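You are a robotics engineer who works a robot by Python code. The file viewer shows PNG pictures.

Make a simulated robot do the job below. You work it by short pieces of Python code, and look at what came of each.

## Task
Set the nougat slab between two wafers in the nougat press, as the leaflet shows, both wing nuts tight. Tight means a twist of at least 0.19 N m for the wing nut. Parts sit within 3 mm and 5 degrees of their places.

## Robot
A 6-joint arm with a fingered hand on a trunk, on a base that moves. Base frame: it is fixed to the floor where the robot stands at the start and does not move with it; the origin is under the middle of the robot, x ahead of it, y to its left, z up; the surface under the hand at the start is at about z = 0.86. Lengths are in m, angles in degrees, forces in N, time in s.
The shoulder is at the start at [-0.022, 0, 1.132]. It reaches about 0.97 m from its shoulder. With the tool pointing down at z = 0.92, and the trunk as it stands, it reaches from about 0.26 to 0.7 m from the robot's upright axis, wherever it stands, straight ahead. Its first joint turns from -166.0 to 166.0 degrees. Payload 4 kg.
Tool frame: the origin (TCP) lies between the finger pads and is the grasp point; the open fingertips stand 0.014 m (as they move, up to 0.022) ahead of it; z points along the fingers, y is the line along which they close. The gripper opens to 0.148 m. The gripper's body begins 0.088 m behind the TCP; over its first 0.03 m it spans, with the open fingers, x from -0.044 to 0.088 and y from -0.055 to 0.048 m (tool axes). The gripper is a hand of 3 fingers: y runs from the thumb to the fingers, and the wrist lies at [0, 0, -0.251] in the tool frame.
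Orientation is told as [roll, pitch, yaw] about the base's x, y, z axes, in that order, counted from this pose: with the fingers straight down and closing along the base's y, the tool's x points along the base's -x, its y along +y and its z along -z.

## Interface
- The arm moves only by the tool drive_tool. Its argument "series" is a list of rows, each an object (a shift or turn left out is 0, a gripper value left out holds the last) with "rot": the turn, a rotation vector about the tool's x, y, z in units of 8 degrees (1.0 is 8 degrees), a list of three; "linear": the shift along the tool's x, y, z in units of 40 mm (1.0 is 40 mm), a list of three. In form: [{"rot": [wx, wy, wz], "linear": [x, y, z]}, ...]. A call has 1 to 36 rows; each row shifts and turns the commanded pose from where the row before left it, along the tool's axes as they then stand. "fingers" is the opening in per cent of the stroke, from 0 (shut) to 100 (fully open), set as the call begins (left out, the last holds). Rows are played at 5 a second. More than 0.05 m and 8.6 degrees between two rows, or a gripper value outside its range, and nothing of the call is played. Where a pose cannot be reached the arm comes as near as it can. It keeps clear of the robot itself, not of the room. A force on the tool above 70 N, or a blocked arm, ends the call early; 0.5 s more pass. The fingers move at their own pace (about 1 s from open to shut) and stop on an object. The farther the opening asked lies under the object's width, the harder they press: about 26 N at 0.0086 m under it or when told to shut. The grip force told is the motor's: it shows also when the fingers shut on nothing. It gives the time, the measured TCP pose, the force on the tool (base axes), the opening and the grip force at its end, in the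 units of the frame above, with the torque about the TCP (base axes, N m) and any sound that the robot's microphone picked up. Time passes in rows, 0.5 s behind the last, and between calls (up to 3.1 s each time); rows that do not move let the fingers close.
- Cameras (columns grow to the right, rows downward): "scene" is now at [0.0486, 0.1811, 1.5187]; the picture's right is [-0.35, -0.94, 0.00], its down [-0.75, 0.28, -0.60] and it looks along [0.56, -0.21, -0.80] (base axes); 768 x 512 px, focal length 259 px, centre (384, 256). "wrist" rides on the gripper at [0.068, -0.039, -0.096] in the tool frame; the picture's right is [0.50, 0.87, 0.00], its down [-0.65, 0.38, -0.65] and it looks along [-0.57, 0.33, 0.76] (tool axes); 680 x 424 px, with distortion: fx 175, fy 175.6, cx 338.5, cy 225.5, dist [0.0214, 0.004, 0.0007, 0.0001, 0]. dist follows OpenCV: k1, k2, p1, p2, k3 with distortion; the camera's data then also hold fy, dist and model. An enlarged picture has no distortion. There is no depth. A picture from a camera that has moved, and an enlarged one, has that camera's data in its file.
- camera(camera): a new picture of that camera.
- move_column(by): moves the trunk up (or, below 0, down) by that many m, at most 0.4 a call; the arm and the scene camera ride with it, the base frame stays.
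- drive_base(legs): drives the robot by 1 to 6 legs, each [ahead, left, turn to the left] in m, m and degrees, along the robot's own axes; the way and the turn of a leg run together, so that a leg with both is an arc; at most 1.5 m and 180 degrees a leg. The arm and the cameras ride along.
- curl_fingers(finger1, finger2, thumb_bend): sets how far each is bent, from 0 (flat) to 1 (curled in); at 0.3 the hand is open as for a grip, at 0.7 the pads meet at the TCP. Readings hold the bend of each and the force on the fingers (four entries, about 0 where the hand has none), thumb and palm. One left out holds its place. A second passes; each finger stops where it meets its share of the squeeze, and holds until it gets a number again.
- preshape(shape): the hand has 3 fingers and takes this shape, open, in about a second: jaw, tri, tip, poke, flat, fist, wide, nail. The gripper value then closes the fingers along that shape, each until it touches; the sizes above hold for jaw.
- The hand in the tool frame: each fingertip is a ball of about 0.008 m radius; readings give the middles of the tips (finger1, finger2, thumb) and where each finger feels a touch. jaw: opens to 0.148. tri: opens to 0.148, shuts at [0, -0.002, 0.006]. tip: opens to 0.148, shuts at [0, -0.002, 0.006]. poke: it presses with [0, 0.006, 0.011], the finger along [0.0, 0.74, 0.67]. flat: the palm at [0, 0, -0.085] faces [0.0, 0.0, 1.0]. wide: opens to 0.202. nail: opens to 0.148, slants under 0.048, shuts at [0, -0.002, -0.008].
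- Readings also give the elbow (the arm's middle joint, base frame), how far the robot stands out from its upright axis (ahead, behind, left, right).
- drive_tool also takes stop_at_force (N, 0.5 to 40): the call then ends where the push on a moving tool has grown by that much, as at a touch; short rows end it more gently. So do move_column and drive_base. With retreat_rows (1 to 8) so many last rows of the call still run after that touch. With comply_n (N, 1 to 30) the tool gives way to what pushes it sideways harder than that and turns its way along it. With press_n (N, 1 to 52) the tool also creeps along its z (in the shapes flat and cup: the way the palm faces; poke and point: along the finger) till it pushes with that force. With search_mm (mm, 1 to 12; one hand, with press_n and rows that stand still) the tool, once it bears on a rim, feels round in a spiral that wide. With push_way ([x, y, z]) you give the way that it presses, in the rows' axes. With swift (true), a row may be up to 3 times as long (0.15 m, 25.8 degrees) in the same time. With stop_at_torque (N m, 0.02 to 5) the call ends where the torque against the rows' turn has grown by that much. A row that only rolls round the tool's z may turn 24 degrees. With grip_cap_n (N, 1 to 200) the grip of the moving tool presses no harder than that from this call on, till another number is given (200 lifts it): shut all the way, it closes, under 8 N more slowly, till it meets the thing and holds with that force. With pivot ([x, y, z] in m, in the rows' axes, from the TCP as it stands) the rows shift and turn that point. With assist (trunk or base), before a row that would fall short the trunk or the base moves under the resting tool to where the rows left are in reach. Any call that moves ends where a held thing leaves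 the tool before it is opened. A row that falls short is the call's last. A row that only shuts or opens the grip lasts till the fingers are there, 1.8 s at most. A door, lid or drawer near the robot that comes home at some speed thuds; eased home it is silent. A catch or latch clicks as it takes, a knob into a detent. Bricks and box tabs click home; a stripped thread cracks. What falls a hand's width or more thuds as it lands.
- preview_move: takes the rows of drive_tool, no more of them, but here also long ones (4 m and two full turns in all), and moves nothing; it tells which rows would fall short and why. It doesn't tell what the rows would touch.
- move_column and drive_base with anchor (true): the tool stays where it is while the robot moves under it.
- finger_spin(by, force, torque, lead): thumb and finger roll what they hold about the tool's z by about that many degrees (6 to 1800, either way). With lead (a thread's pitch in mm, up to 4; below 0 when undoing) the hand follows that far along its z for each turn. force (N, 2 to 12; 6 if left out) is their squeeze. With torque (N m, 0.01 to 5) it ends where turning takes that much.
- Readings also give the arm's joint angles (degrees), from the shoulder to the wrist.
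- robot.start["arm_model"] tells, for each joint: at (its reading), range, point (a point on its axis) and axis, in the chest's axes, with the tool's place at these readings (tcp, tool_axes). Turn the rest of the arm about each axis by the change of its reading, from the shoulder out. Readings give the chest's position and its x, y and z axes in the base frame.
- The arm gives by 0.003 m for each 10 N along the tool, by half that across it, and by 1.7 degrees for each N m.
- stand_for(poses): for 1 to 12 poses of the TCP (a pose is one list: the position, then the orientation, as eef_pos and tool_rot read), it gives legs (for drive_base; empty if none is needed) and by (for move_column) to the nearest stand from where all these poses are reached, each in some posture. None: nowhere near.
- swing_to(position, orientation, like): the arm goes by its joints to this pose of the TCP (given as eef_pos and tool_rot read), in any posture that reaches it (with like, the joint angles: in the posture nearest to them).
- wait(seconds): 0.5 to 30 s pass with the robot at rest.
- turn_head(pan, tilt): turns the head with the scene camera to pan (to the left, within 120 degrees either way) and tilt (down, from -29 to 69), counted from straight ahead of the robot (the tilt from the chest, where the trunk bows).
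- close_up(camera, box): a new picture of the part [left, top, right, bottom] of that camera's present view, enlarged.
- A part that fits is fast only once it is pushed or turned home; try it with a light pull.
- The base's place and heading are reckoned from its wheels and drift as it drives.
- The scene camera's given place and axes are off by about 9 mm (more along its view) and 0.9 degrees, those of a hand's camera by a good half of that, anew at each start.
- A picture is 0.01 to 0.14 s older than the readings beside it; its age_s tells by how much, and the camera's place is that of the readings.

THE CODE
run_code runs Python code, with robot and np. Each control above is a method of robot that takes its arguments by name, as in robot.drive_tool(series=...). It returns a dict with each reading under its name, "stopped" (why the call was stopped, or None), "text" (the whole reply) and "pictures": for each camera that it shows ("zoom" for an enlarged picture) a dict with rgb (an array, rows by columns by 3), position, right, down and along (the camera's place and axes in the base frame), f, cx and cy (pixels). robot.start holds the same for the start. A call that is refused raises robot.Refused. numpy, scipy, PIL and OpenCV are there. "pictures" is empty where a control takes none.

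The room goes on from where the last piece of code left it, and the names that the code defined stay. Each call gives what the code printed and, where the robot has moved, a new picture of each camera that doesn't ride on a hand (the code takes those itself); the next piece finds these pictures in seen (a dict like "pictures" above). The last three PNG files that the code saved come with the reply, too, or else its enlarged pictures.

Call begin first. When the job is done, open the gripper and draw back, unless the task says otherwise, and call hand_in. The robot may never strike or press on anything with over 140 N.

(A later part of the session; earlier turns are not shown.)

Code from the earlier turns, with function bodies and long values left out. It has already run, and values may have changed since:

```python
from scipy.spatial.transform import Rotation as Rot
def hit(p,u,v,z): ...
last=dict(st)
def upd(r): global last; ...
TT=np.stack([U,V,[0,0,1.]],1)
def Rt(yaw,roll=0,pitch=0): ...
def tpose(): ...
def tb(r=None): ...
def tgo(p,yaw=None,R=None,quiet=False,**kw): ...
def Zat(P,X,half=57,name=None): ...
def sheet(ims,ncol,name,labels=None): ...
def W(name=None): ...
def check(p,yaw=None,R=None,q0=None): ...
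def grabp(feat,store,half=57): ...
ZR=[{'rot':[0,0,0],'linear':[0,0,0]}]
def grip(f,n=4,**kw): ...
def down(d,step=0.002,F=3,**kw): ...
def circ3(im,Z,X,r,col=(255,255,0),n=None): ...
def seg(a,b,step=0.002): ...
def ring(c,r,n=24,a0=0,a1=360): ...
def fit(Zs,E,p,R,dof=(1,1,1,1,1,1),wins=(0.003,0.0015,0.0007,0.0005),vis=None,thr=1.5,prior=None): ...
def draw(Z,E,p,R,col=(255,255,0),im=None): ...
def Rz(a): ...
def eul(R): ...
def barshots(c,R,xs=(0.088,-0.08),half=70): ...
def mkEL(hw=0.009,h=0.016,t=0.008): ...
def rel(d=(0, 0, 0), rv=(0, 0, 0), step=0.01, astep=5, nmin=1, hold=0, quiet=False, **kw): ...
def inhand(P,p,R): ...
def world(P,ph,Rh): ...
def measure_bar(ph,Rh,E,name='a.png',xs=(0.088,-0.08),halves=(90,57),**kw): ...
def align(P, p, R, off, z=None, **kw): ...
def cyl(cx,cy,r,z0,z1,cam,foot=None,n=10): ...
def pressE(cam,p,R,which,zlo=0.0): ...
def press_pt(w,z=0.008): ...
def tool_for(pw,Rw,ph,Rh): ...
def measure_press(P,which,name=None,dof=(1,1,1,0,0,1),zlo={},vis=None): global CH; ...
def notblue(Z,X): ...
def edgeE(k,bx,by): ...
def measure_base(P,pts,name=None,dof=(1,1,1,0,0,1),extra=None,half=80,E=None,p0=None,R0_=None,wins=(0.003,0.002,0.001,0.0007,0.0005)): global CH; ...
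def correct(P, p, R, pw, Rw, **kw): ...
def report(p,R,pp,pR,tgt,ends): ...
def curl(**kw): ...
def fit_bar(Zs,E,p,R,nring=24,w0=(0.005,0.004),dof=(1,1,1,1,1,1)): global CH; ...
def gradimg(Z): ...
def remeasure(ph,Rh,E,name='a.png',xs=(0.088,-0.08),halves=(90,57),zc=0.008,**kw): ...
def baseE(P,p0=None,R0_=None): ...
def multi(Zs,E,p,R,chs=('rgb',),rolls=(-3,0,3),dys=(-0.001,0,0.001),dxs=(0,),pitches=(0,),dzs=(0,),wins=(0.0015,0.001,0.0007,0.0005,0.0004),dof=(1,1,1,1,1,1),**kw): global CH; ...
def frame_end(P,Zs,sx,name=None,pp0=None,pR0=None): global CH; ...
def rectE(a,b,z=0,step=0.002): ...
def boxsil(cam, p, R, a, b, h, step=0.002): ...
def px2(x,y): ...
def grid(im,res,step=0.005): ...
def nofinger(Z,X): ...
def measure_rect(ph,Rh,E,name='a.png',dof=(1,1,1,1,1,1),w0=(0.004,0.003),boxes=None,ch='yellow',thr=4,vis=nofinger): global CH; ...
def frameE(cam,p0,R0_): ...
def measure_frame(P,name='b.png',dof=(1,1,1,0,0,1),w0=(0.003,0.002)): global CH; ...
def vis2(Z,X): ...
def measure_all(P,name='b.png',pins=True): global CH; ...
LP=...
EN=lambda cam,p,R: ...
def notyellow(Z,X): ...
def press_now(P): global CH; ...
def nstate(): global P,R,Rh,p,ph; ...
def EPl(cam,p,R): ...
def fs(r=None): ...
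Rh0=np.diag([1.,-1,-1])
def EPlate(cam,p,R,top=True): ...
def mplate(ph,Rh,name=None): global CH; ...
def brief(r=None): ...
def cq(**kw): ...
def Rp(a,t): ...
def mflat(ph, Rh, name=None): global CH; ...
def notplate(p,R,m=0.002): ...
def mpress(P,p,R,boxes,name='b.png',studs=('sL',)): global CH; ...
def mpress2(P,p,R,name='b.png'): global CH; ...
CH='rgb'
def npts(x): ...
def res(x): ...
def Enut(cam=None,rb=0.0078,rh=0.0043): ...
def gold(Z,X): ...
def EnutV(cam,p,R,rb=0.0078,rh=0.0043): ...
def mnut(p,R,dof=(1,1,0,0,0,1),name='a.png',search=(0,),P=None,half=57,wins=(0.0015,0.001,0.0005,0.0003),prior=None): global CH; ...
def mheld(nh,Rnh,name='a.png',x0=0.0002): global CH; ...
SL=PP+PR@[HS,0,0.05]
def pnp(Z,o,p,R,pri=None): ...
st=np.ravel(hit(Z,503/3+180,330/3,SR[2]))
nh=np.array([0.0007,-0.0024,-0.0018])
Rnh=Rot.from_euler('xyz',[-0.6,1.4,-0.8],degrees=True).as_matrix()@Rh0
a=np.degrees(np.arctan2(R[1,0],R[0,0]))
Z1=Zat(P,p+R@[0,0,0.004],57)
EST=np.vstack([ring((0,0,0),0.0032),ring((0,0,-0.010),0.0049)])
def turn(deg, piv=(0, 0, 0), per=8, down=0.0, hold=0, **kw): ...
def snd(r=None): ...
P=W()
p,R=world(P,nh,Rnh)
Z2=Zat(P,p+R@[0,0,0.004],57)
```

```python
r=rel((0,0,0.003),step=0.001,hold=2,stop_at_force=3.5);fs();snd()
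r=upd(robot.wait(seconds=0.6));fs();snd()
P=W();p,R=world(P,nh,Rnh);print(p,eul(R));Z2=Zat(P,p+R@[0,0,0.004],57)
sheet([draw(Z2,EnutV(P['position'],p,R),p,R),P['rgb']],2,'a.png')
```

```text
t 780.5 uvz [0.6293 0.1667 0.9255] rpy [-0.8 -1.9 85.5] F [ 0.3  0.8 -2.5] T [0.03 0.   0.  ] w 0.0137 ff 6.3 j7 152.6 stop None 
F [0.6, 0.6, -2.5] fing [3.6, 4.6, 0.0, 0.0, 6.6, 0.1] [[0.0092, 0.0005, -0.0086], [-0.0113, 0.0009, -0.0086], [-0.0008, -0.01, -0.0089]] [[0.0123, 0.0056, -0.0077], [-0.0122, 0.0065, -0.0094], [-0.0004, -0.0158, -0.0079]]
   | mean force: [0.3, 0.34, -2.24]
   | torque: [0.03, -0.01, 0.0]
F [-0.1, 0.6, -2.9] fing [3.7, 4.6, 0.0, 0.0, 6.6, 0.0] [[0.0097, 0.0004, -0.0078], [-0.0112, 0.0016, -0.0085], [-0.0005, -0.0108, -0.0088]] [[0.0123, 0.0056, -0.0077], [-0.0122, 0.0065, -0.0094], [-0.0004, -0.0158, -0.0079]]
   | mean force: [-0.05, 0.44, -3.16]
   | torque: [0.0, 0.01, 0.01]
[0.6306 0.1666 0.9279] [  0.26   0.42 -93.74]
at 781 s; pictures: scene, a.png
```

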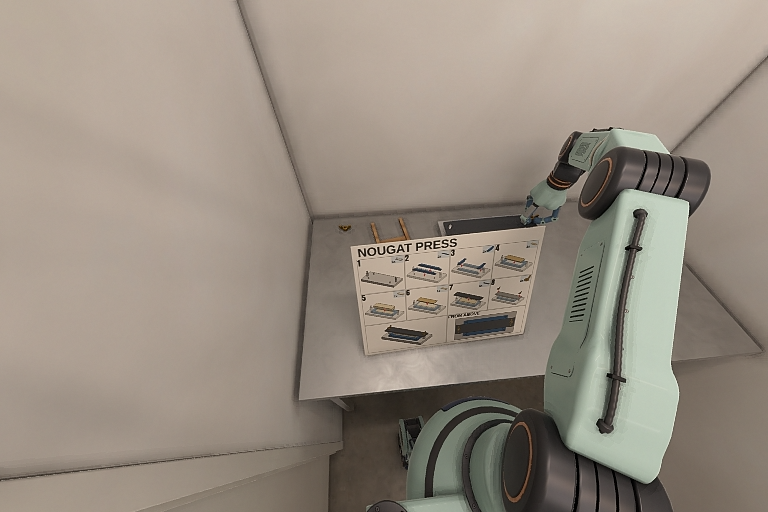

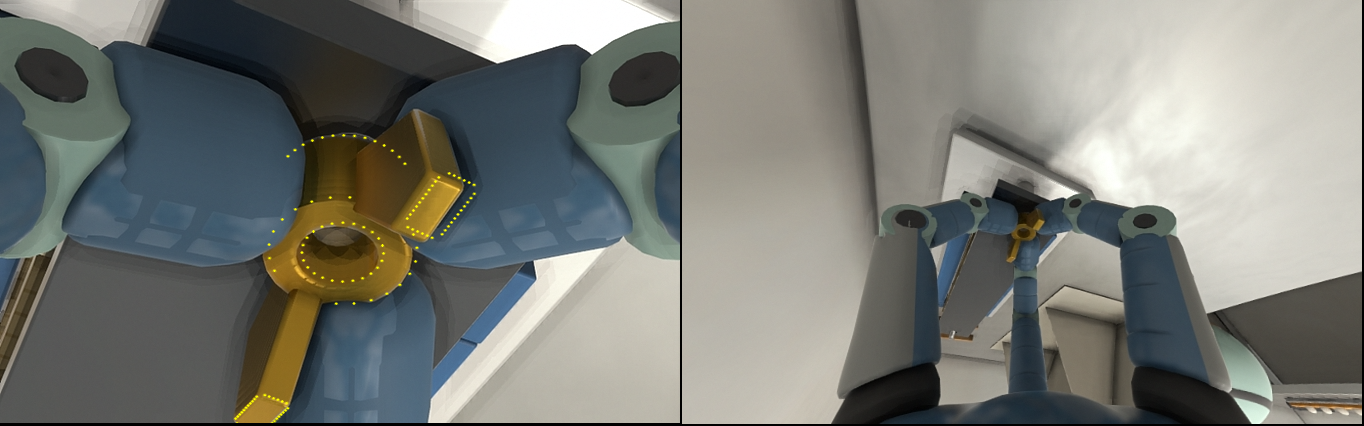

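```python
r=rel((0,0,-0.002),step=0.001,hold=1)
r=grip(30,n=4,grip_cap_n=30);fs()
r=rel((0,0,0.04),step=0.008)
r=upd(robot.preshape(shape='jaw'));r=grip(42,n=4)
r=tgo((0.6308,0.1675,0.962),yaw=85.5,step=0.01,astep=2)
P,Z,p,R,_,_=mnut(np.array([0.6308,0.1672,0.927]),Rz(-95),dof=(1,1,1,0,0,1),search=(0,-0.0012,0.0012),name=None);ims=[draw(Z,EnutV(P['position'],p,R),p,R)]
def spin(deg,per=20,**kw):
    n=int(np.ceil(abs(deg)/per-1e-9));r=upd(robot.drive_tool(series=[{'rot':[0,0,deg/n/8]}]*n,**kw));tb(r);return r
r=spin(-180)
P,Z,p,R,_,_=mnut(p,R,dof=(1,1,1,0,0,1),search=(0,-0.0012,0.0012),name=None);ims+=[draw(Z,EnutV(P['position'],p,R),p,R)]
r=spin(-120)
P,Z,p,R,_,_=mnut(p,R,dof=(1,1,1,0,0,1),search=(0,-0.0012,0.0012),name=None);ims+=[draw(Z,EnutV(P['position'],p,R),p,R),P['rgb']]
sheet(ims,2,'a.png')
```

```text
t 782.0 uvz [0.6294 0.1668 0.9252] rpy [-0.9 -1.8 85.5] F [-0.2  0.6 -0.8] T [0.   0.02 0.04] w 0.0137 ff 6.3 j7 152.6 stop None 
F [-1.0, -0.2, -0.5] fing [0.1, 0.0, 0.0, 0.0, 0.0, 0.0] None [[0.0267, 0.0146, -0.0083], [-0.0255, 0.0148, -0.0085], [0.0004, -0.0305, -0.008]]
t 785.2 uvz [0.6287 0.1687 0.9659] rpy [-0.9 -1.8 85.3] F [ 0.2 -0.2  0.2] T [-0.02  0.04 -0.03] w 0.0472 ff 0.2 j7 152.9 stop None 
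t 789.6 uvz [0.6329 0.1674 0.963 ] rpy [-0.1 -0.2 85.4] F [-0.3  0.2 -0.6] T [-0.   -0.01 -0.01] w 0.0627 ff 0.3 j7 154.4 stop None 
nut [0.6305 0.1689 0.9263] [  0.     0.   -92.17] (120, 0.067, 0.96) hand [-0.92  0.74 35.51] [-0.13  0.18 -2.49]
t 791.8 uvz [0.6323 0.1673 0.9625] rpy [  0.2   0.3 -94.3] F [-0.6  1.   0.1] T [-0.02 -0.02  0.  ] w 0.0627 ff 0.1 j7 -26.1 stop None 
nut [0.6312 0.1676 0.9291] [  0.     0.   -92.29] (111, 0.084, 0.99) hand [ 1.48 -1.27 32.49] [ -0.26   0.4  178.01]
t 793.4 uvz [0.6305 0.1656 0.9606] rpy [ 0.1 -0.1 25.8] F [0.1 0.6 0.1] T [-0.03  0.01  0.  ] w 0.0627 ff 0.1 j7 -146.2 stop None 
nut [0.6299 0.1662 0.9284] [  0.     0.   -91.92] (112, 0.081, 0.98) hand [-0.49  0.91 32.81] [ -0.08   0.15 -62.32]
at 793 s; pictures: scene, a.png
```

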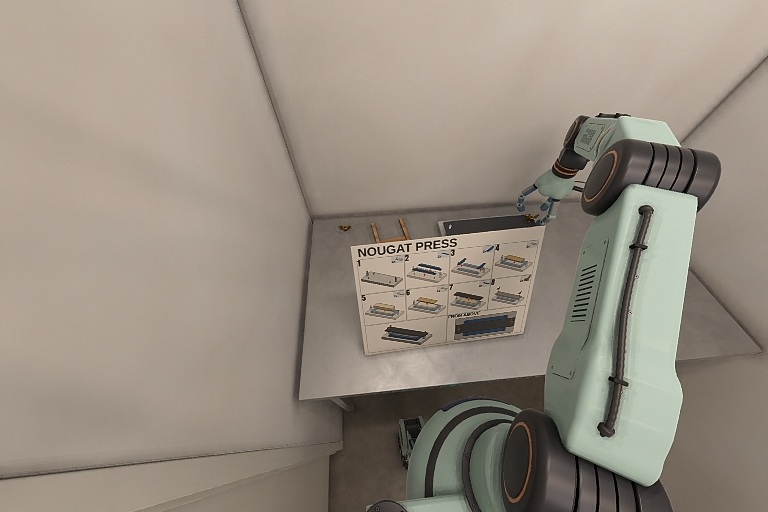

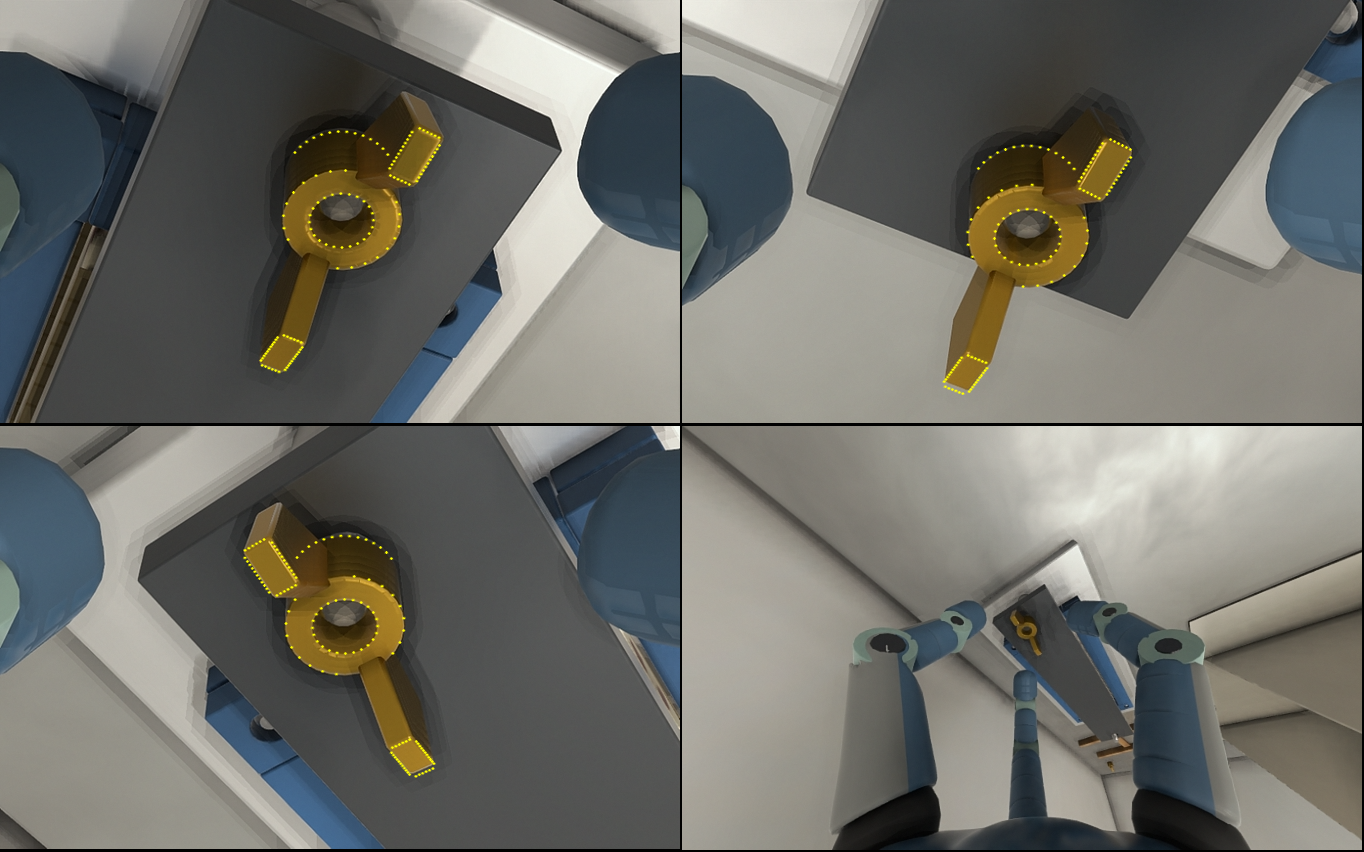

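```python
C1=np.array([0.6306,0.1675,0.9275])
r=tgo((C1[0],C1[1],0.9465),yaw=28,step=0.006,hold=1) if False else tgo((C1[0],C1[1],0.9465),yaw=28,step=0.006)
r=grip(17,n=5);fs()
P=W();ims=[Zat(P,C1+[0,0,0.01],70)['rgb']]
r=spin(150,per=15,stop_at_torque=0.08);fs();snd()
P=W();ims+=[Zat(P,C1+[0,0,0.01],70)['rgb']]
if not r['stopped']:
    r=spin(150,per=15,stop_at_torque=0.08);fs();snd()
P=W();ims+=[Zat(P,C1+[0,0,0.01],70)['rgb']]
r=grip(42,n=4)
P,Z,p,R,_,_=mnut(C1-[0,0,0.001],Rz(-92-297),dof=(1,1,1,0,0,1),search=(0,-0.0012,0.0012),name=None);ims+=[draw(Z,EnutV(P['position'],p,R),p,R)]
sheet(ims,2,'a.png')
```

```text
t 794.3 uvz [0.631  0.1696 0.948 ] rpy [ 0.2 -0.1 27.9] F [-0.3  0.1 -0.2] T [ 0.    0.   -0.02] w 0.0627 ff 0.1 j7 -148.0 stop None 
F [-0.3, 0.7, -0.7] fing [0.1, 0.0, 0.1, 0.0, 0.1, 0.0] None [[0.0175, 0.0101, 0.0061], [-0.0167, 0.01, 0.0056], [-0.0002, -0.021, 0.0056]]
t 798.9 uvz [0.6307 0.1694 0.9476] rpy [   0.     0.3 -122.4] F [-0.6 -0.2 -1.1] T [-0.01 -0.   -0.03] w 0.0269 ff 0.0 j7 2.1 stop None 
F [-0.6, 0.1, -1.1] fing [0.1, 0.1, 0.1, 0.0, 0.5, 0.1] [None, None, [0.0073, -0.0179, 0.0053]] [[0.0175, 0.0101, 0.0061], [-0.0181, 0.0099, 0.0057], [-0.0002, -0.021, 0.0056]]
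   | torque: [-0.01, 0.0, -0.03]
t 801.3 uvz [0.6312 0.1696 0.9479] rpy [-0.4  0.  87.6] F [ 1.4 -0.3 -0.7] T [ 0.   -0.01  0.01] w 0.0245 ff 0.1 j7 152.2 stop None 
F [1.1, -0.9, -0.7] fing [0.1, 0.0, 0.1, 0.0, 0.9, 0.0] [None, None, [0.0065, -0.0181, 0.0059]] [[0.0175, 0.0101, 0.0061], [-0.0181, 0.0099, 0.0057], [-0.0002, -0.021, 0.0056]]
   | torque: [0.0, -0.01, 0.01]
nut [0.6306 0.1671 0.9265] [  0.     0.   -25.48] (102, 0.065, 0.98) hand [ 0.93 -0.51 20.38] [ -0.09  -0.11 -66.77]
at 803 s; pictures: scene, a.png
```

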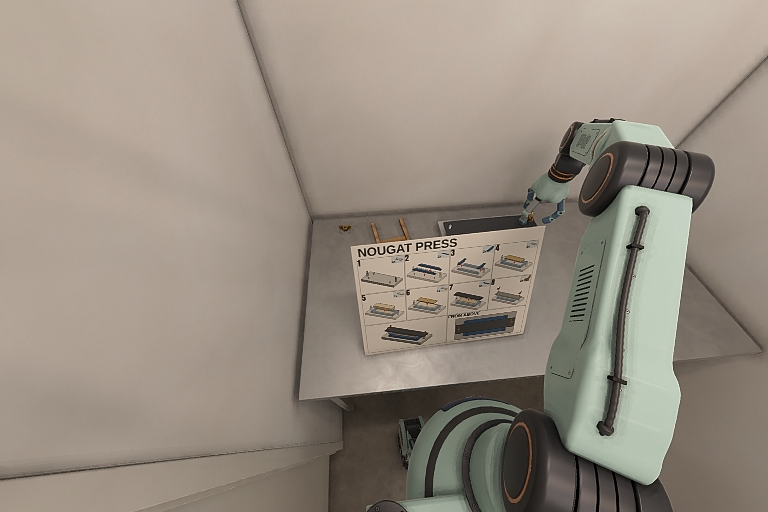

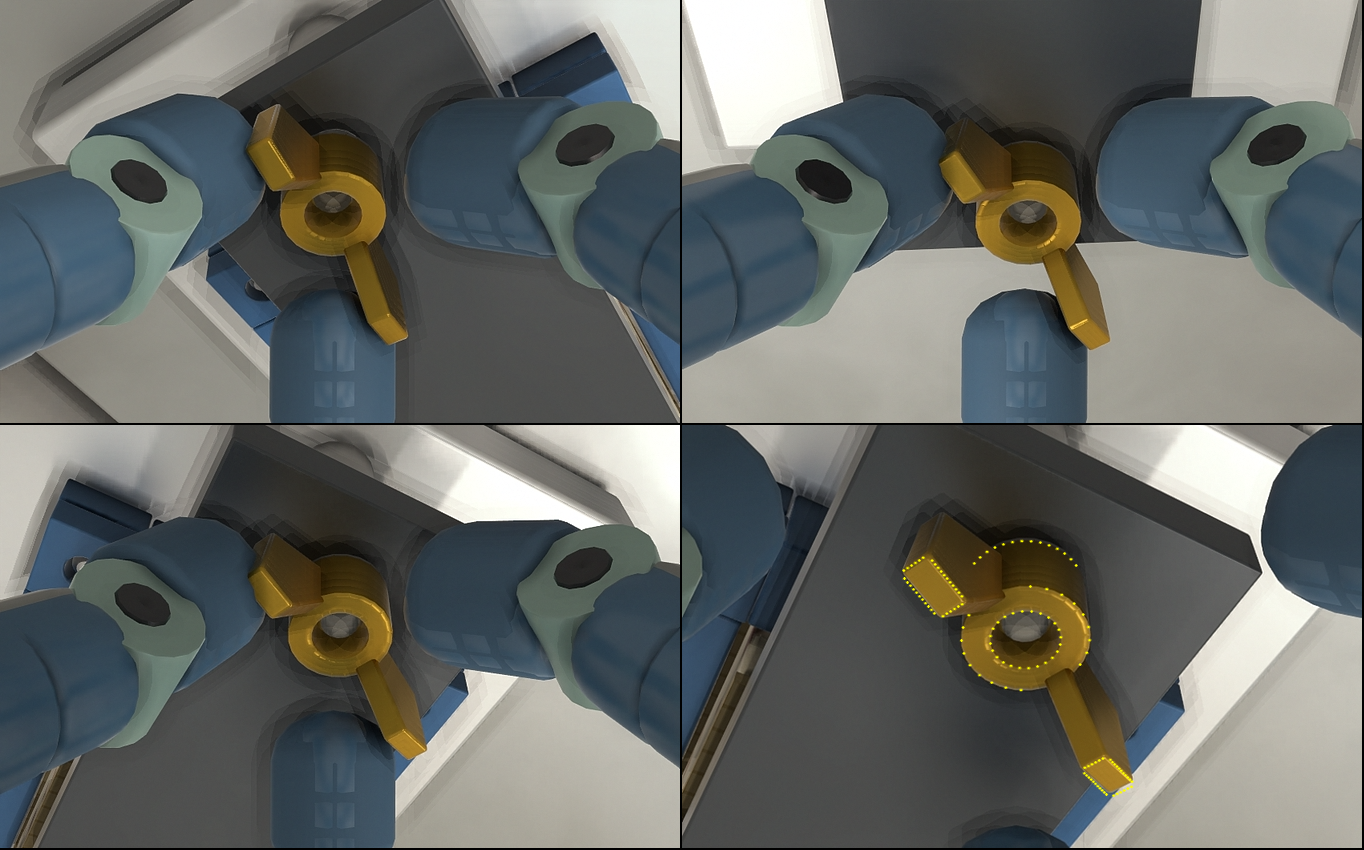

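```python
def nutang(C,a0,name=None):
    P=W();best=None
    global CH
    CH='rgb';Z=Zat(P,C+[0,0,0.01],57)
    for da in (0,5,-5,12,-12,25,-25):
        for dx,dy in ((0,0),(0.0012,0),(-0.0012,0),(0,0.0012),(0,-0.0012)):
            R0=Rz(a0+da);p0=C+[dx,dy,0]
            try: p1,R1,q=fit([Z],EnutV(P['position'],p0,R0),p0,R0,dof=(1,1,1,0,0,1),wins=(0.0015,0.0008,0.0004),vis=notblue,thr=5,prior=lambda pp,RR:(pp-C)*300)
            except Exception: continue
            if best is None or q[0]*q[2]>best[0]: best=(q[0]*q[2],p1,R1,q)
        if best and best[0]>105: break
    _,p,R,q=best;a=np.degrees(np.arctan2(R[1,0],R[0,0]));print('nut',p,round(a,1),q)
    return a,p,draw(Z,EnutV(P['position'],p,R),p,R)
def tyaw():
    _,R=tpose();return np.degrees(np.arctan2(R[1,0],R[0,0]))-180
def j7(): return last['joint angles'][6]
def rewind(C,a,z,jmin=-166,mod=60,off=0):
    y=tyaw();j=j7();back=(j-jmin);back-=((y+back-a-off)%mod)
    spin(-back,per=22)
    return tgo((C[0],C[1],z),yaw=y+back,step=0.004,astep=2)
def stroke(C,a,z,tq=0.07,jmax=164):
    rewind(C,a,z);grip(17,n=4);y0=j7()
    r=spin(jmax-y0,per=15,stop_at_torque=tq);fs();snd();d=j7()-y0
    stp=r['stopped'];grip(42,n=4)
    return a-d+5,stp
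a=-25.5;z=0.9455;ims=[];tot=593
for k in range(4):
    a1,stp=stroke(C1,a,z)
    C1[2]=max(0.9231,C1[2]-0.001)
    a2,p,im=nutang(C1,a1);ims.append(im);tot+=(a-a1)+((a1-a2+180)%360-180);a=a2;print('total',tot)
    z=max(0.9425,z-0.001)
    if stp: break
sheet(ims,2,'a.png')
```

```text
t 806.0 uvz [0.6304 0.1683 0.9462] rpy [ 0.   0.  34.7] F [-0.4  0.6  0.1] T [ 0.01  0.   -0.03] w 0.0617 ff 0.0 j7 -154.7 stop None 
t 806.4 uvz [0.6321 0.1687 0.9469] rpy [-0.2 -0.1 34.5] F [ 0.6 -0.3  0.4] T [ 0.04 -0.04 -0.02] w 0.0617 ff 0.1 j7 -154.4 stop None 
t 813.1 uvz [0.631  0.168  0.9478] rpy [-0.1 -0.1 75.8] F [ 1.5 -0.1 -0.1] T [-0.01 -0.   -0.01] w 0.0238 ff 0.0 j7 164.0 stop None 
F [1.3, -0.7, -0.1] fing [0.8, 0.0, 0.0, 0.1, 0.0, 0.0] [[0.0118, 0.0147, 0.0067], None, None] [[0.0184, 0.0111, 0.007], [-0.0182, 0.0103, 0.0061], [0.0007, -0.0215, 0.0066]]
   | torque: [-0.01, 0.0, -0.01]
nut [0.6314 0.1678 0.926 ] 20.4 (115, 0.13, 0.89)
total 907.0634027769113
t 817.7 uvz [0.6307 0.1683 0.9477] rpy [ 0.1 -0.1 20.9] F [-0.4  0.3 -0.5] T [0.02 0.03 0.01] w 0.0616 ff 0.0 j7 -141.0 stop None 
t 818.3 uvz [0.6311 0.1684 0.9424] rpy [ 0.1 -0.1 20.2] F [-0.3 -0.7  0.3] T [ 0.01 -0.   -0.02] w 0.0616 ff 0.1 j7 -140.5 stop None 
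t 824.4 uvz [0.631  0.1687 0.9427] rpy [ 0.   0.1 75.4] F [-0.2  1.7 -0.9] T [0.   0.01 0.03] w 0.0249 ff 0.1 j7 164.5 stop None 
F [0.6, 1.6, -0.9] fing [0.0, 0.8, 0.0, 0.1, 0.0, 0.1] [None, [-0.0181, 0.0035, 0.006], None] [[0.0179, 0.0107, 0.0057], [-0.0175, 0.0102, 0.0058], [-0.0003, -0.0205, 0.0065]]
   | torque: [0.01, 0.01, 0.03]
nut [0.6295 0.1679 0.9226] 79.4 (122, 0.074, 0.91)
total 1208.0628104662453
t 829.1 uvz [0.632  0.1669 0.9432] rpy [-0.  -0.3 19.2] F [-0.4 -0.8 -0.2] T [-0.02  0.02  0.03] w 0.0615 ff 0.0 j7 -139.5 stop None 
t 829.6 uvz [0.6304 0.1678 0.9436] rpy [ 0.2  0.2 19.2] F [-0.7 -0.1  0. ] T [ 0.03  0.01 -0.02] w 0.0615 ff 0.2 j7 -139.4 stop None 
t 833.2 uvz [0.6299 0.1664 0.9433] rpy [ -0.3   0.3 -49.1] F [ 0.4 -0.   0. ] T [-0.01 -0.02 -0.01] w 0.0249 ff 0.1 j7 -71.0 stop stopped in row 7: the held thing left the tool; the commanded pose is now the measured one 
F [0.3, -0.2, 0.0] fing [0.0, 0.4, 0.0, 0.0, 0.0, 0.0] [None, [-0.012, 0.0138, 0.0064], None] [[0.018, 0.0106, 0.006], [-0.018, 0.0092, 0.0059], [0.0005, -0.0215, 0.0056]]
   | torque: [-0.02, -0.01, -0.01]
   | stopped in row 7: the held thing left the tool; the commanded pose is now the measured one
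nut [0.6321 0.1674 0.9233] 3.6 (125, 0.082, 0.91)
total 1283.922179169615
at 835 s; pictures: scene, a.png
```

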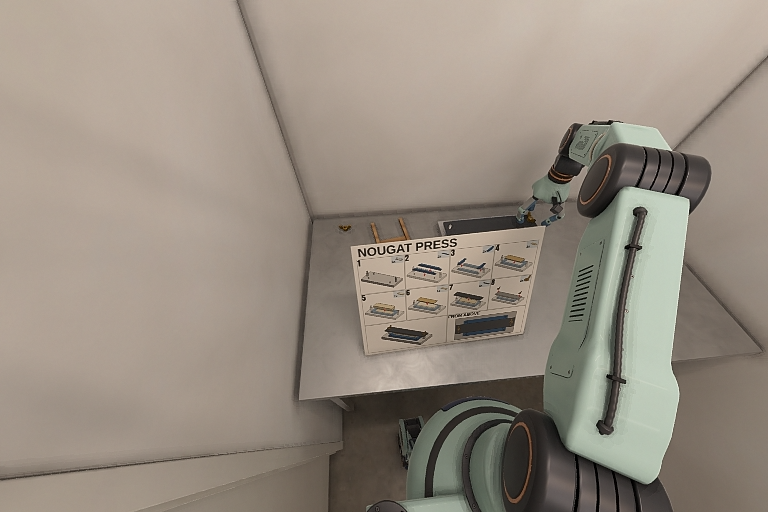

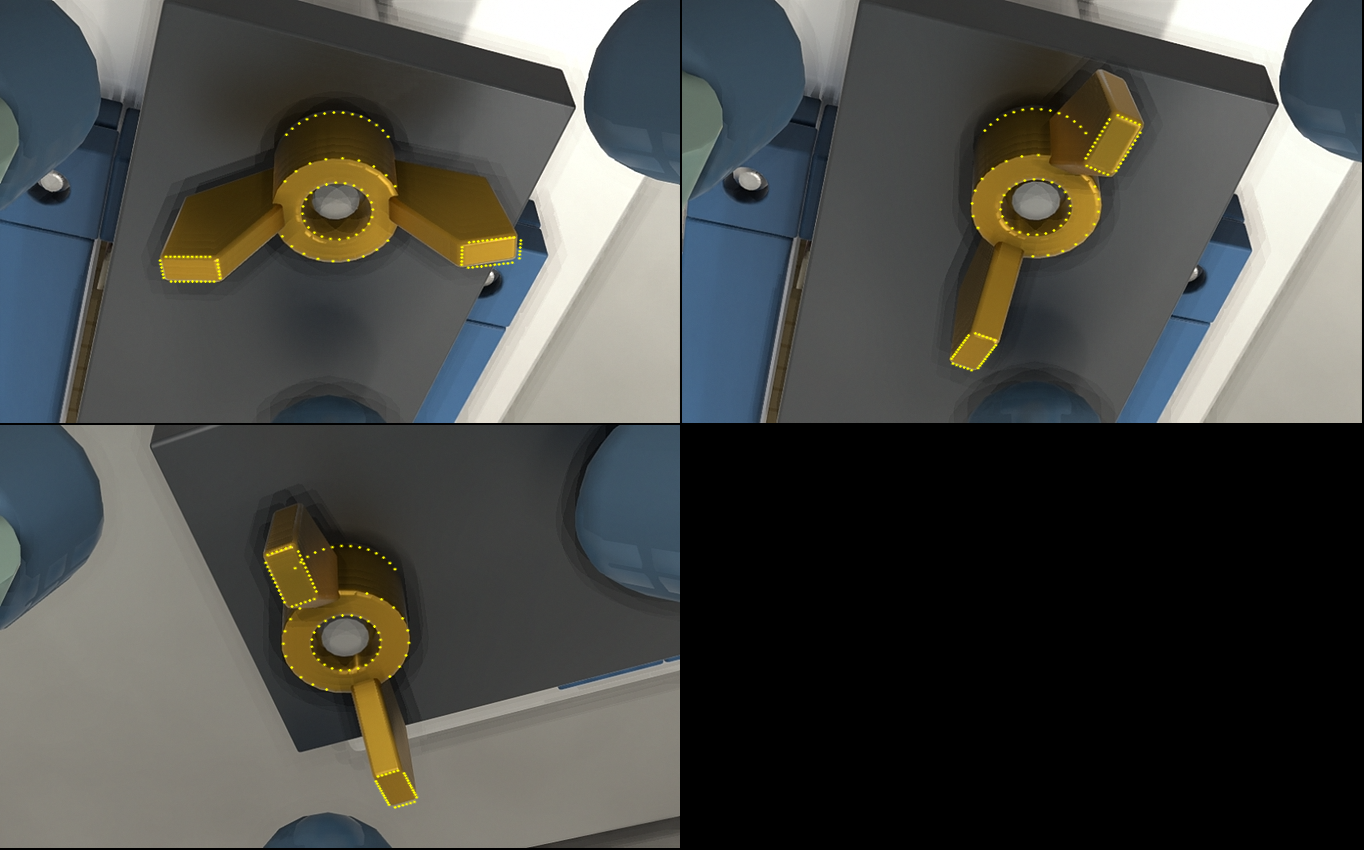

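```python
def stroke(C,a,z,tq=0.07,jmax=164):
    rewind(C,a,z);grip(17,n=4);y0=j7()
    for i in range(6):
        r=spin(jmax-j7(),per=15,stop_at_torque=tq);fs();snd()
        if not (r['stopped'] and 'left the tool' in r['stopped']) or j7()>jmax-5: break
    d=j7()-y0;stp=r['stopped'] if (r['stopped'] and 'left the tool' not in r['stopped']) else None
    grip(42,n=4)
    return a-d+5,stp
ims=[]
for k in range(4):
    a1,stp=stroke(C1,a,z)
    C1[2]=max(0.9231,C1[2]-0.001)
    a2,p,im=nutang(C1,a1);ims.append(im);tot+=(a-a1)+((a1-a2+180)%360-180);a=a2;print('total',tot)
    z=max(0.9425,z-0.001)
    if stp: break
sheet(ims,2,'a.png')
```

```text
t 835.8 uvz [0.6301 0.1666 0.9433] rpy [0.1 0.3 3.7] F [-0.2 -0.7 -0.3] T [ 0.02 -0.01  0.  ] w 0.0624 ff 0.1 j7 -123.9 stop None 
t 836.3 uvz [0.6293 0.1678 0.9413] rpy [0.2 0.3 3.7] F [ 0.2 -0.2  0.2] T [-0.03 -0.01  0.  ] w 0.0624 ff 0.0 j7 -123.7 stop None 
t 842.2 uvz [0.6288 0.1634 0.9424] rpy [  0.5   0.2 139.1] F [-1.8 -6.9 -0.8] T [-0.02 -0.01  0.11] w 0.0245 ff 0.1 j7 100.8 stop stopped in row 17: the torque grew by the amount asked; the commanded pose is now the measured one 
F [-4.6, -5.4, -0.8] fing [0.0, 5.7, 0.1, 0.1, 0.0, 0.0] [None, [-0.018, 0.0069, 0.0054], None] [[0.0181, 0.0101, 0.0057], [-0.0166, 0.0118, 0.0061], [0.0008, -0.0208, 0.0054]]
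   | torque: [-0.02, 0.0, 0.11]
   | stopped in row 17: the torque grew by the amount asked; the commanded pose is now the measured one
nut [0.6337 0.1675 0.9254] 168.9 (123, 0.062, 0.94)
total 1478.5560924209576
at 844 s; pictures: scene, a.png
```

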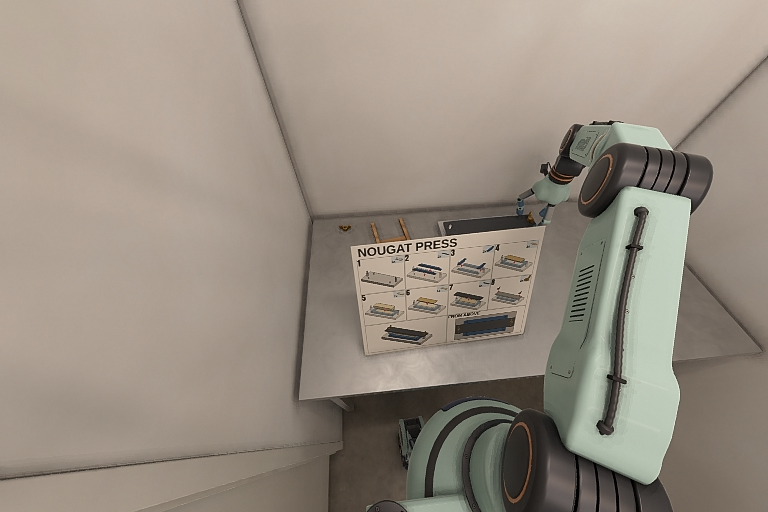

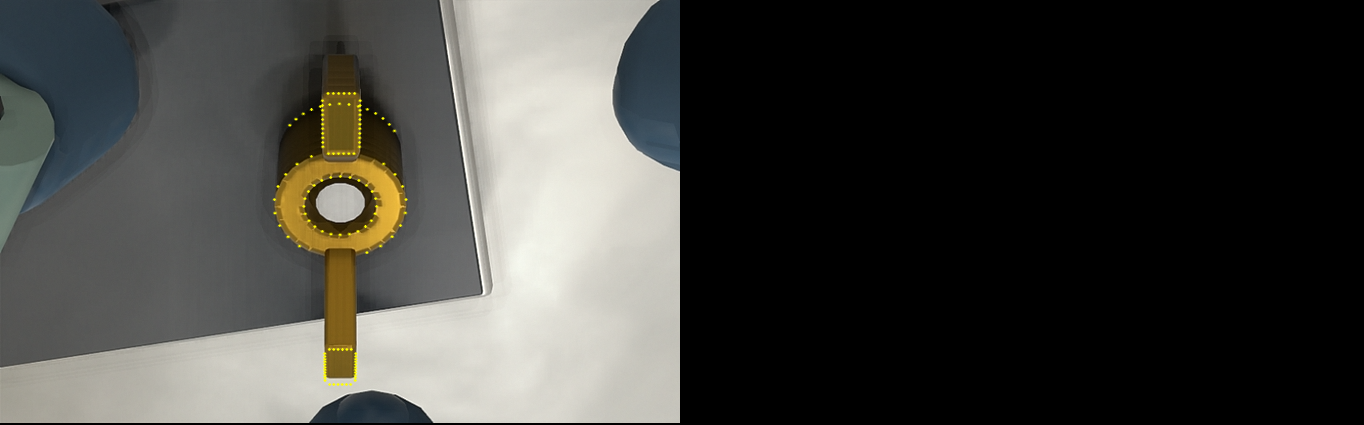

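```python
A1=168.9
r=rel((0,0,0.04),step=0.01)
spin(-130,per=20)
for yaw in (-90,-150,0):
    for z in (0.86,0.90,0.96): check((0.705,0.77,z),yaw)
for tilt in (3,6,10):
    ax=np.array([0.276,-0.669,0]);ax/=np.linalg.norm(ax)
    Rr=Rot.from_rotvec(ax*np.radians(tilt)).as_matrix()@Rt(-90);print(tilt,Rr[:,2]);check((0.705,0.77,0.86),R=Rr)
pb=TT@np.array([0.705,0.77,0.86]) if TT.shape==(3,3) else None;print(pb)
print(robot.stand_for(poses=[list(pb)+[0,0,-116]])['text'])
```

```text
t 845.4 uvz [0.6295 0.1654 0.9826] rpy [  0.5   0.2 139.1] F [-0.4 -0.5  0.4] T [0.02 0.01 0.03] w 0.0621 ff 0.1 j7 101.0 stop None 
t 847.3 uvz [0.6281 0.1653 0.9823] rpy [  0.1  -0.3 -90.5] F [-0.2 -0.4 -0.9] T [-0.02  0.01  0.02] w 0.0621 ff 0.0 j7 -29.7 stop None 
(0.705, 0.77, 0.86) -90 q [-23.  80.   0.  22.  -2.  74.  23.] err 0.0 {'upper': -0.019, 'fore': -0.027, 'wrist': 0.215, 'cam': 0.267, 'fing': 0.256}
(0.705, 0.77, 0.9) -90 q [-23.  75.  -0.  25.  -2.  76.  23.] err 0.0 {'upper': 0.005, 'fore': 0.004, 'wrist': 0.215, 'cam': 0.248, 'fing': 0.237}
(0.705, 0.77, 0.96) -90 q [-23.  71.  -0.  24.  -2.  81.  23.] err 0.0 {'upper': 0.029, 'fore': 0.035, 'wrist': 0.215, 'cam': 0.228, 'fing': 0.215}
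(0.705, 0.77, 0.86) -150 q [-23.  80.  -0.  22.  -2.  74.  83.] err 0.0 {'upper': -0.019, 'fore': -0.027, 'wrist': 0.215, 'cam': 0.337, 'fing': 0.256}
(0.705, 0.77, 0.9) -150 q [-23.  75.   0.  25.  -2.  76.  83.] err 0.0 {'upper': 0.005, 'fore': 0.004, 'wrist': 0.215, 'cam': 0.322, 'fing': 0.237}
(0.705, 0.77, 0.96) -150 q [-23.  71.  -0.  23.  -2.  81.  83.] err 0.0 {'upper': 0.028, 'fore': 0.035, 'wrist': 0.215, 'cam': 0.306, 'fing': 0.215}
(0.705, 0.77, 0.86) 0 q [-23.  80.  -0.  23.  -2.  74. -67.] err 0.0 {'upper': -0.019, 'fore': -0.026, 'wrist': 0.215, 'cam': 0.217, 'fing': 0.256}
(0.705, 0.77, 0.9) 0 q [-23.  75.  -0.  26.  -2.  76. -67.] err 0.0 {'upper': 0.006, 'fore': 0.005, 'wrist': 0.215, 'cam': 0.196, 'fing': 0.237}
(0.705, 0.77, 0.96) 0 q [-23.  71.  -0.  24.  -2.  81. -67.] err 0.0 {'upper': 0.029, 'fore': 0.036, 'wrist': 0.215, 'cam': 0.171, 'fing': 0.215}
3 [ 0.0484  0.02   -0.9986]
(0.705, 0.77, 0.86) None q [-23.  73.   0.  36.  -2.  64.  23.] err 0.0 {'upper': 0.016, 'fore': 0.006, 'wrist': 0.203, 'cam': 0.262, 'fing': 0.252}
6 [ 0.0966  0.0399 -0.9945]
(0.705, 0.77, 0.86) None q [-23.  69.   0.  45.  -2.  56.  23.] err 0.0 {'upper': 0.04, 'fore': 0.021, 'wrist': 0.19, 'cam': 0.258, 'fing': 0.249}
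10 [ 0.1605  0.0662 -0.9848]
(0.705, 0.77, 0.86) None q [-23.  66.   0.  53.  -2.  47.  24.] err 0.0 {'upper': 0.064, 'fore': 0.032, 'wrist': 0.174, 'cam': 0.252, 'fing': 0.244}
[0.9712 0.383  0.86  ]
legs: [[0.15, 0.0, 0.0]]
by: -0.2
at 847 s; pictures: scene
```

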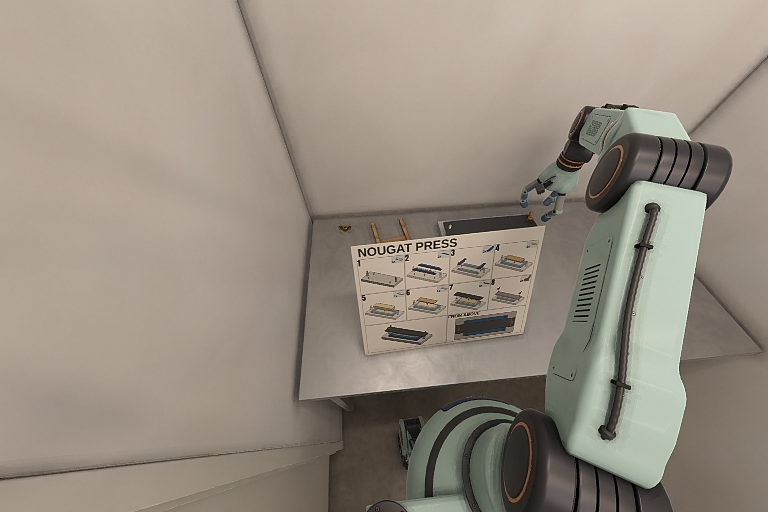

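```python
def Rlean(pt,yaw,tilt):
    d=np.array([pt[0]-0.036,pt[1]-0.494,0]);d/=np.linalg.norm(d);ax=np.array([d[1],-d[0],0])
    return Rot.from_rotvec(ax*np.radians(tilt)).as_matrix()@Rt(yaw)
for tilt in (8,12,16,20,25): print(tilt,end=' ');check((0.705,0.77,0.876),R=Rlean((0.705,0.77),-90,tilt))
for pt in [(0.66,0.76),(0.64,0.76),(0.62,0.76),(0.60,0.76),(0.58,0.76),(0.56,0.78),(0.60,0.79)]:
    check((*pt,0.86),-90)
check(tuple(SL-[0,0,0.008]),-90);check(tuple(SL-[0,0,0.008]),-180);check(tuple(SL-[0,0,0.008]),-30)
print(LP.min(0),LP.max(0))
```

```text
8 (0.705, 0.77, 0.876) None q [-23.  66.   0.  50.  -2.  53.  23.] err 0.0 {'upper': 0.063, 'fore': 0.038, 'wrist': 0.181, 'cam': 0.248, 'fing': 0.238}
12 (0.705, 0.77, 0.876) None q [-23.  62.   0.  57.  -2.  44.  24.] err 0.0 {'upper': 0.084, 'fore': 0.045, 'wrist': 0.165, 'cam': 0.242, 'fing': 0.234}
16 (0.705, 0.77, 0.876) None q [-23.  60.   0.  64.  -3.  37.  24.] err 0.0 {'upper': 0.101, 'fore': 0.046, 'wrist': 0.149, 'cam': 0.237, 'fing': 0.229}
20 (0.705, 0.77, 0.876) None q [-23.  58.   0.  69.  -3.  29.  25.] err 0.0 {'upper': 0.114, 'fore': 0.044, 'wrist': 0.133, 'cam': 0.233, 'fing': 0.225}
25 (0.705, 0.77, 0.876) None q [-23.  56.   0.  75.  -4.  20.  26.] err 0.0 {'upper': 0.126, 'fore': 0.037, 'wrist': 0.116, 'cam': 0.228, 'fing': 0.221}
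(0.66, 0.76, 0.86) -90 q [-24.  65.  -0.  54.  -2.  57.  24.] err 0.0 {'upper': 0.07, 'fore': 0.034, 'wrist': 0.169, 'cam': 0.227, 'fing': 0.217}
(0.64, 0.76, 0.86) -90 q [-25.  61.   0.  62.  -2.  53.  25.] err 0.0 {'upper': 0.092, 'fore': 0.039, 'wrist': 0.15, 'cam': 0.211, 'fing': 0.2}
(0.62, 0.76, 0.86) -90 q [-25.  58.   0.  68.  -2.  50.  26.] err 0.0 {'upper': 0.112, 'fore': 0.04, 'wrist': 0.13, 'cam': 0.196, 'fing': 0.183}
(0.6, 0.76, 0.86) -90 q [-26.  56.  -0.  74.  -3.  46.  27.] err 0.0 {'upper': 0.129, 'fore': 0.036, 'wrist': 0.11, 'cam': 0.181, 'fing': 0.166}
(0.58, 0.76, 0.86) -90 q [-27.  54.   0.  79.  -3.  43.  28.] err 0.0 {'upper': 0.144, 'fore': 0.03, 'wrist': 0.091, 'cam': 0.166, 'fing': 0.149}
(0.56, 0.78, 0.86) -90 q [-29.  53.  -0.  82.  -3.  42.  31.] err 0.0 {'upper': 0.153, 'fore': 0.021, 'wrist': 0.077, 'cam': 0.163, 'fing': 0.136}
(0.6, 0.79, 0.86) -90 q [-29.  58.   0.  70.  -3.  49.  29.] err 0.0 {'upper': 0.12, 'fore': 0.032, 'wrist': 0.118, 'cam': 0.196, 'fing': 0.171}
(np.float64(0.6288377100046944), np.float64(0.43089394139642995), np.float64(0.9251)) -90 q [ 5. 45. -0. 83.  1. 48. -7.] err 0.0 {'upper': 0.172, 'fore': 0.09, 'wrist': 0.134, 'cam': 0.147, 'fing': 0.157}
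(np.float64(0.6288377100046944), np.float64(0.43089394139642995), np.float64(0.9251)) -180 q [ 5. 45. -0. 83.  1. 48. 83.] err 0.0 {'upper': 0.172, 'fore': 0.09, 'wrist': 0.135, 'cam': 0.253, 'fing': 0.157}
(np.float64(0.6288377100046944), np.float64(0.43089394139642995), np.float64(0.9251)) -30 q [  5.  45.  -0.  83.   1.  48. -67.] err 0.0 {'upper': 0.172, 'fore': 0.09, 'wrist': 0.134, 'cam': 0.11, 'fing': 0.157}
[0.27  0.305 0.862] [0.435 0.74  1.135]
at 847 s; pictures: none, as the robot has not moved
```

```python
for pt in [(0.62,0.3,1.0),(0.62,0.5,1.0),(0.62,0.65,1.0),(0.635,0.75,0.97)]: check(pt,-90)
r=tgo((0.62,0.2,1.0),yaw=-90,step=0.02)
r=tgo((0.62,0.62,1.0),yaw=-90,step=0.025)
r=tgo((0.635,0.745,0.97),yaw=-90,step=0.015)
P=W('w.png');Z=Zat(P,np.array([0.705,0.77,0.87]),57,'a.png')
```

```text
(0.62, 0.3, 1.0) -90 q [ 18.  42.   0.  75.   2.  59. -20.] err 0.0 {'upper': 0.196, 'fore': 0.126, 'wrist': 0.125, 'cam': 0.11, 'fing': 0.121}
(0.62, 0.5, 1.0) -90 q [-1. 37. -0. 84. -0. 54.  1.] err 0.0 {'upper': 0.212, 'fore': 0.135, 'wrist': 0.126, 'cam': 0.11, 'fing': 0.12}
(0.62, 0.65, 1.0) -90 q [-16.  40.   0.  79.  -1.  57.  16.] err 0.0 {'upper': 0.203, 'fore': 0.135, 'wrist': 0.127, 'cam': 0.111, 'fing': 0.12}
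(0.635, 0.75, 0.97) -90 q [-24.  50.   0.  65.  -2.  61.  24.] err 0.0 {'upper': 0.16, 'fore': 0.109, 'wrist': 0.143, 'cam': 0.157, 'fing': 0.143}
t 848.1 uvz [0.6196 0.2013 0.9997] rpy [  0.   -0.3 -90. ] F [-0.2  0.4  0.5] T [-0.01 -0.02  0.02] w 0.0621 ff 0.0 j7 -27.8 stop None 
t 852.0 uvz [0.6226 0.6202 1.0019] rpy [ -0.4   0.  -90.1] F [-0.2  0.2 -0.7] T [-0.03  0.02  0.01] w 0.0621 ff 0.0 j7 12.9 stop None 
t 854.2 uvz [0.6356 0.7437 0.9716] rpy [  0.1   0.4 -90.1] F [-0.1 -0.6 -0.3] T [ 0.01 -0.    0.02] w 0.0621 ff 0.0 j7 23.6 stop None
at 854 s; pictures: scene, w.png, a.png
```

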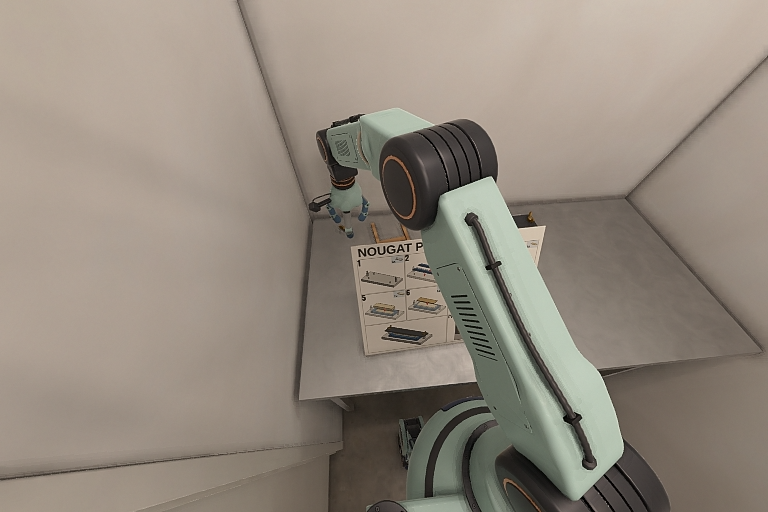

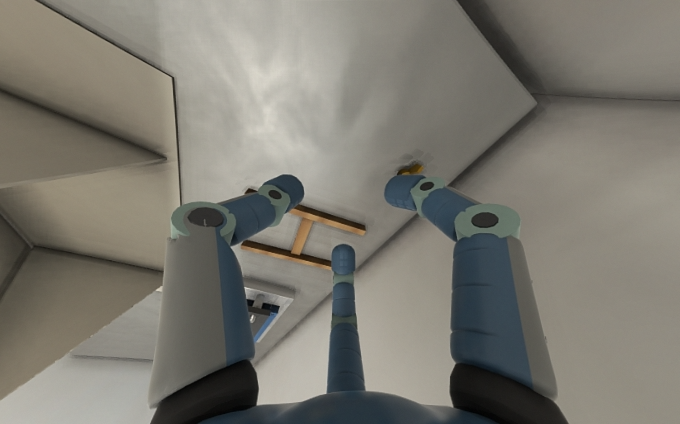

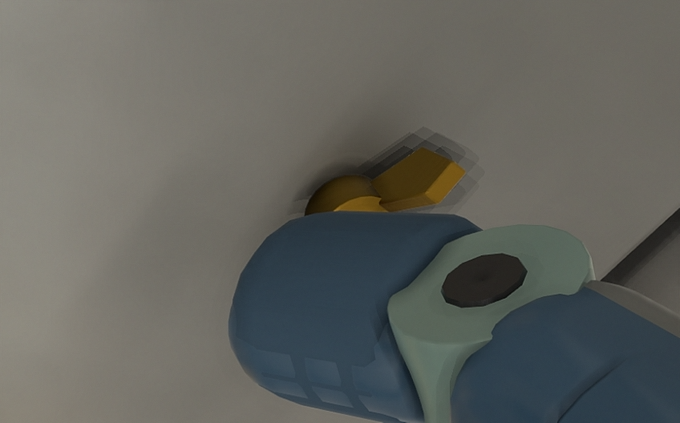

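```python
for n,uv,zz in [('corner',(538,104),0.86),('left edge',(460,5),0.86),('back edge',(450,185),0.86),('rack end',(366,228),0.87),('rack near',(248,190),0.87),('wall line a',(545,95),0.86),('wall line b',(670,100),0.86)]: print(n,hit(P,*uv,zz))
# wall/wall edge: vertical line -> its azimuth from the camera
for uv in [(545,95),(670,100)]:
    d=np.ravel(hit(P,*uv,0.86))-P['position'];print(np.degrees(np.arctan2(d[1],d[0])))
print(P['position'])
r=tgo((0.65,0.745,0.945),R=Rlean((0.705,0.77),-90,5),step=0.01)
P=W('w.png');Z=Zat(P,np.array([0.705,0.77,0.87]),57,'a.png')
```

```text
corner [0.77   0.8812 0.86  ]
left edge [0.6537 0.8828 0.86  ]
back edge [0.7716 0.787  0.86  ]
rack end [0.7155 0.6809 0.87  ]
rack near [0.5518 0.6588 0.87  ]
wall line a [0.7677 0.8873 0.86  ]
wall line b [0.8655 0.933  0.86  ]
24.574088340001378
24.73747715150485
[0.5945 0.8081 1.0649]
t 855.5 uvz [0.6499 0.7445 0.9455] rpy [  4.3   1.6 -90.2] F [-0.5 -0.3  0.2] T [ 0.   -0.03 -0.01] w 0.0621 ff 0.1 j7 24.0 stop None
at 855 s; pictures: scene, w.png, a.png
```

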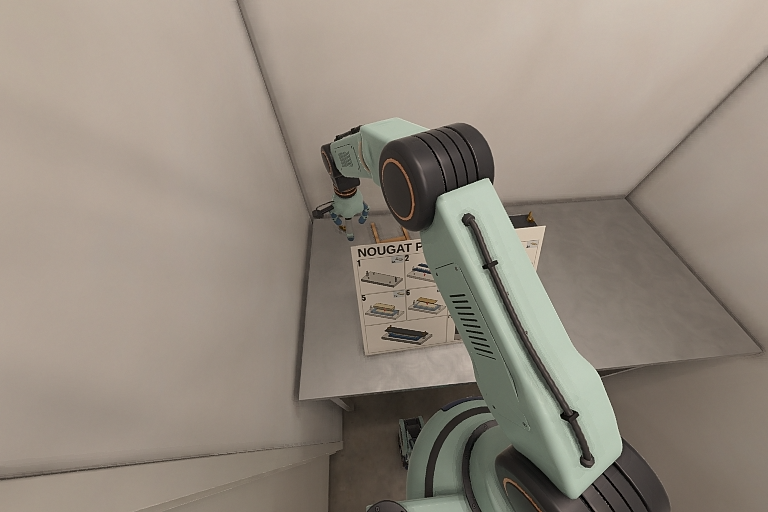

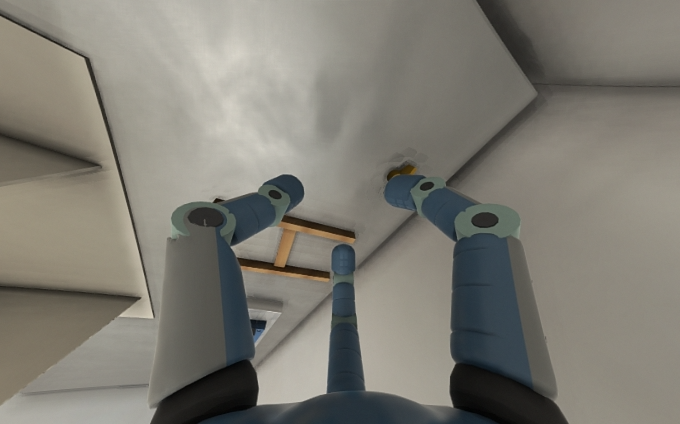

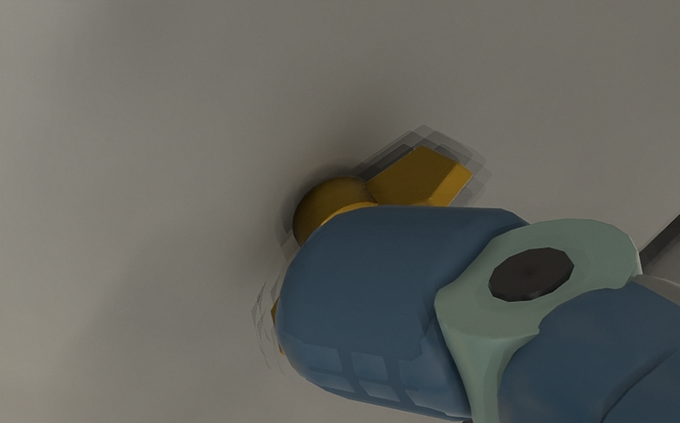

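```python
r=grip(30,n=3)
Rg=Rlean((0.705,0.77),-90,10)
check((0.695,0.765,0.915),R=Rg)
r=tgo((0.695,0.765,0.915),R=Rg,step=0.008,astep=2,stop_at_force=6)
P=W('w.png');Z=Zat(P,np.array([0.705,0.77,0.87]),57,'a.png')
```

```text
(0.695, 0.765, 0.915) None q [-23.  58.  -0.  59.  -2.  49.  24.] err 0.0 {'upper': 0.112, 'fore': 0.07, 'wrist': 0.165, 'cam': 0.217, 'fing': 0.208}
t 859.5 uvz [0.6944 0.7666 0.9146] rpy [  9.8   3.9 -89.5] F [ 0.4 -0.2  0.4] T [-0.02  0.01  0.  ] w 0.0438 ff 0.0 j7 23.5 stop None
at 860 s; pictures: scene, w.png, a.png
```

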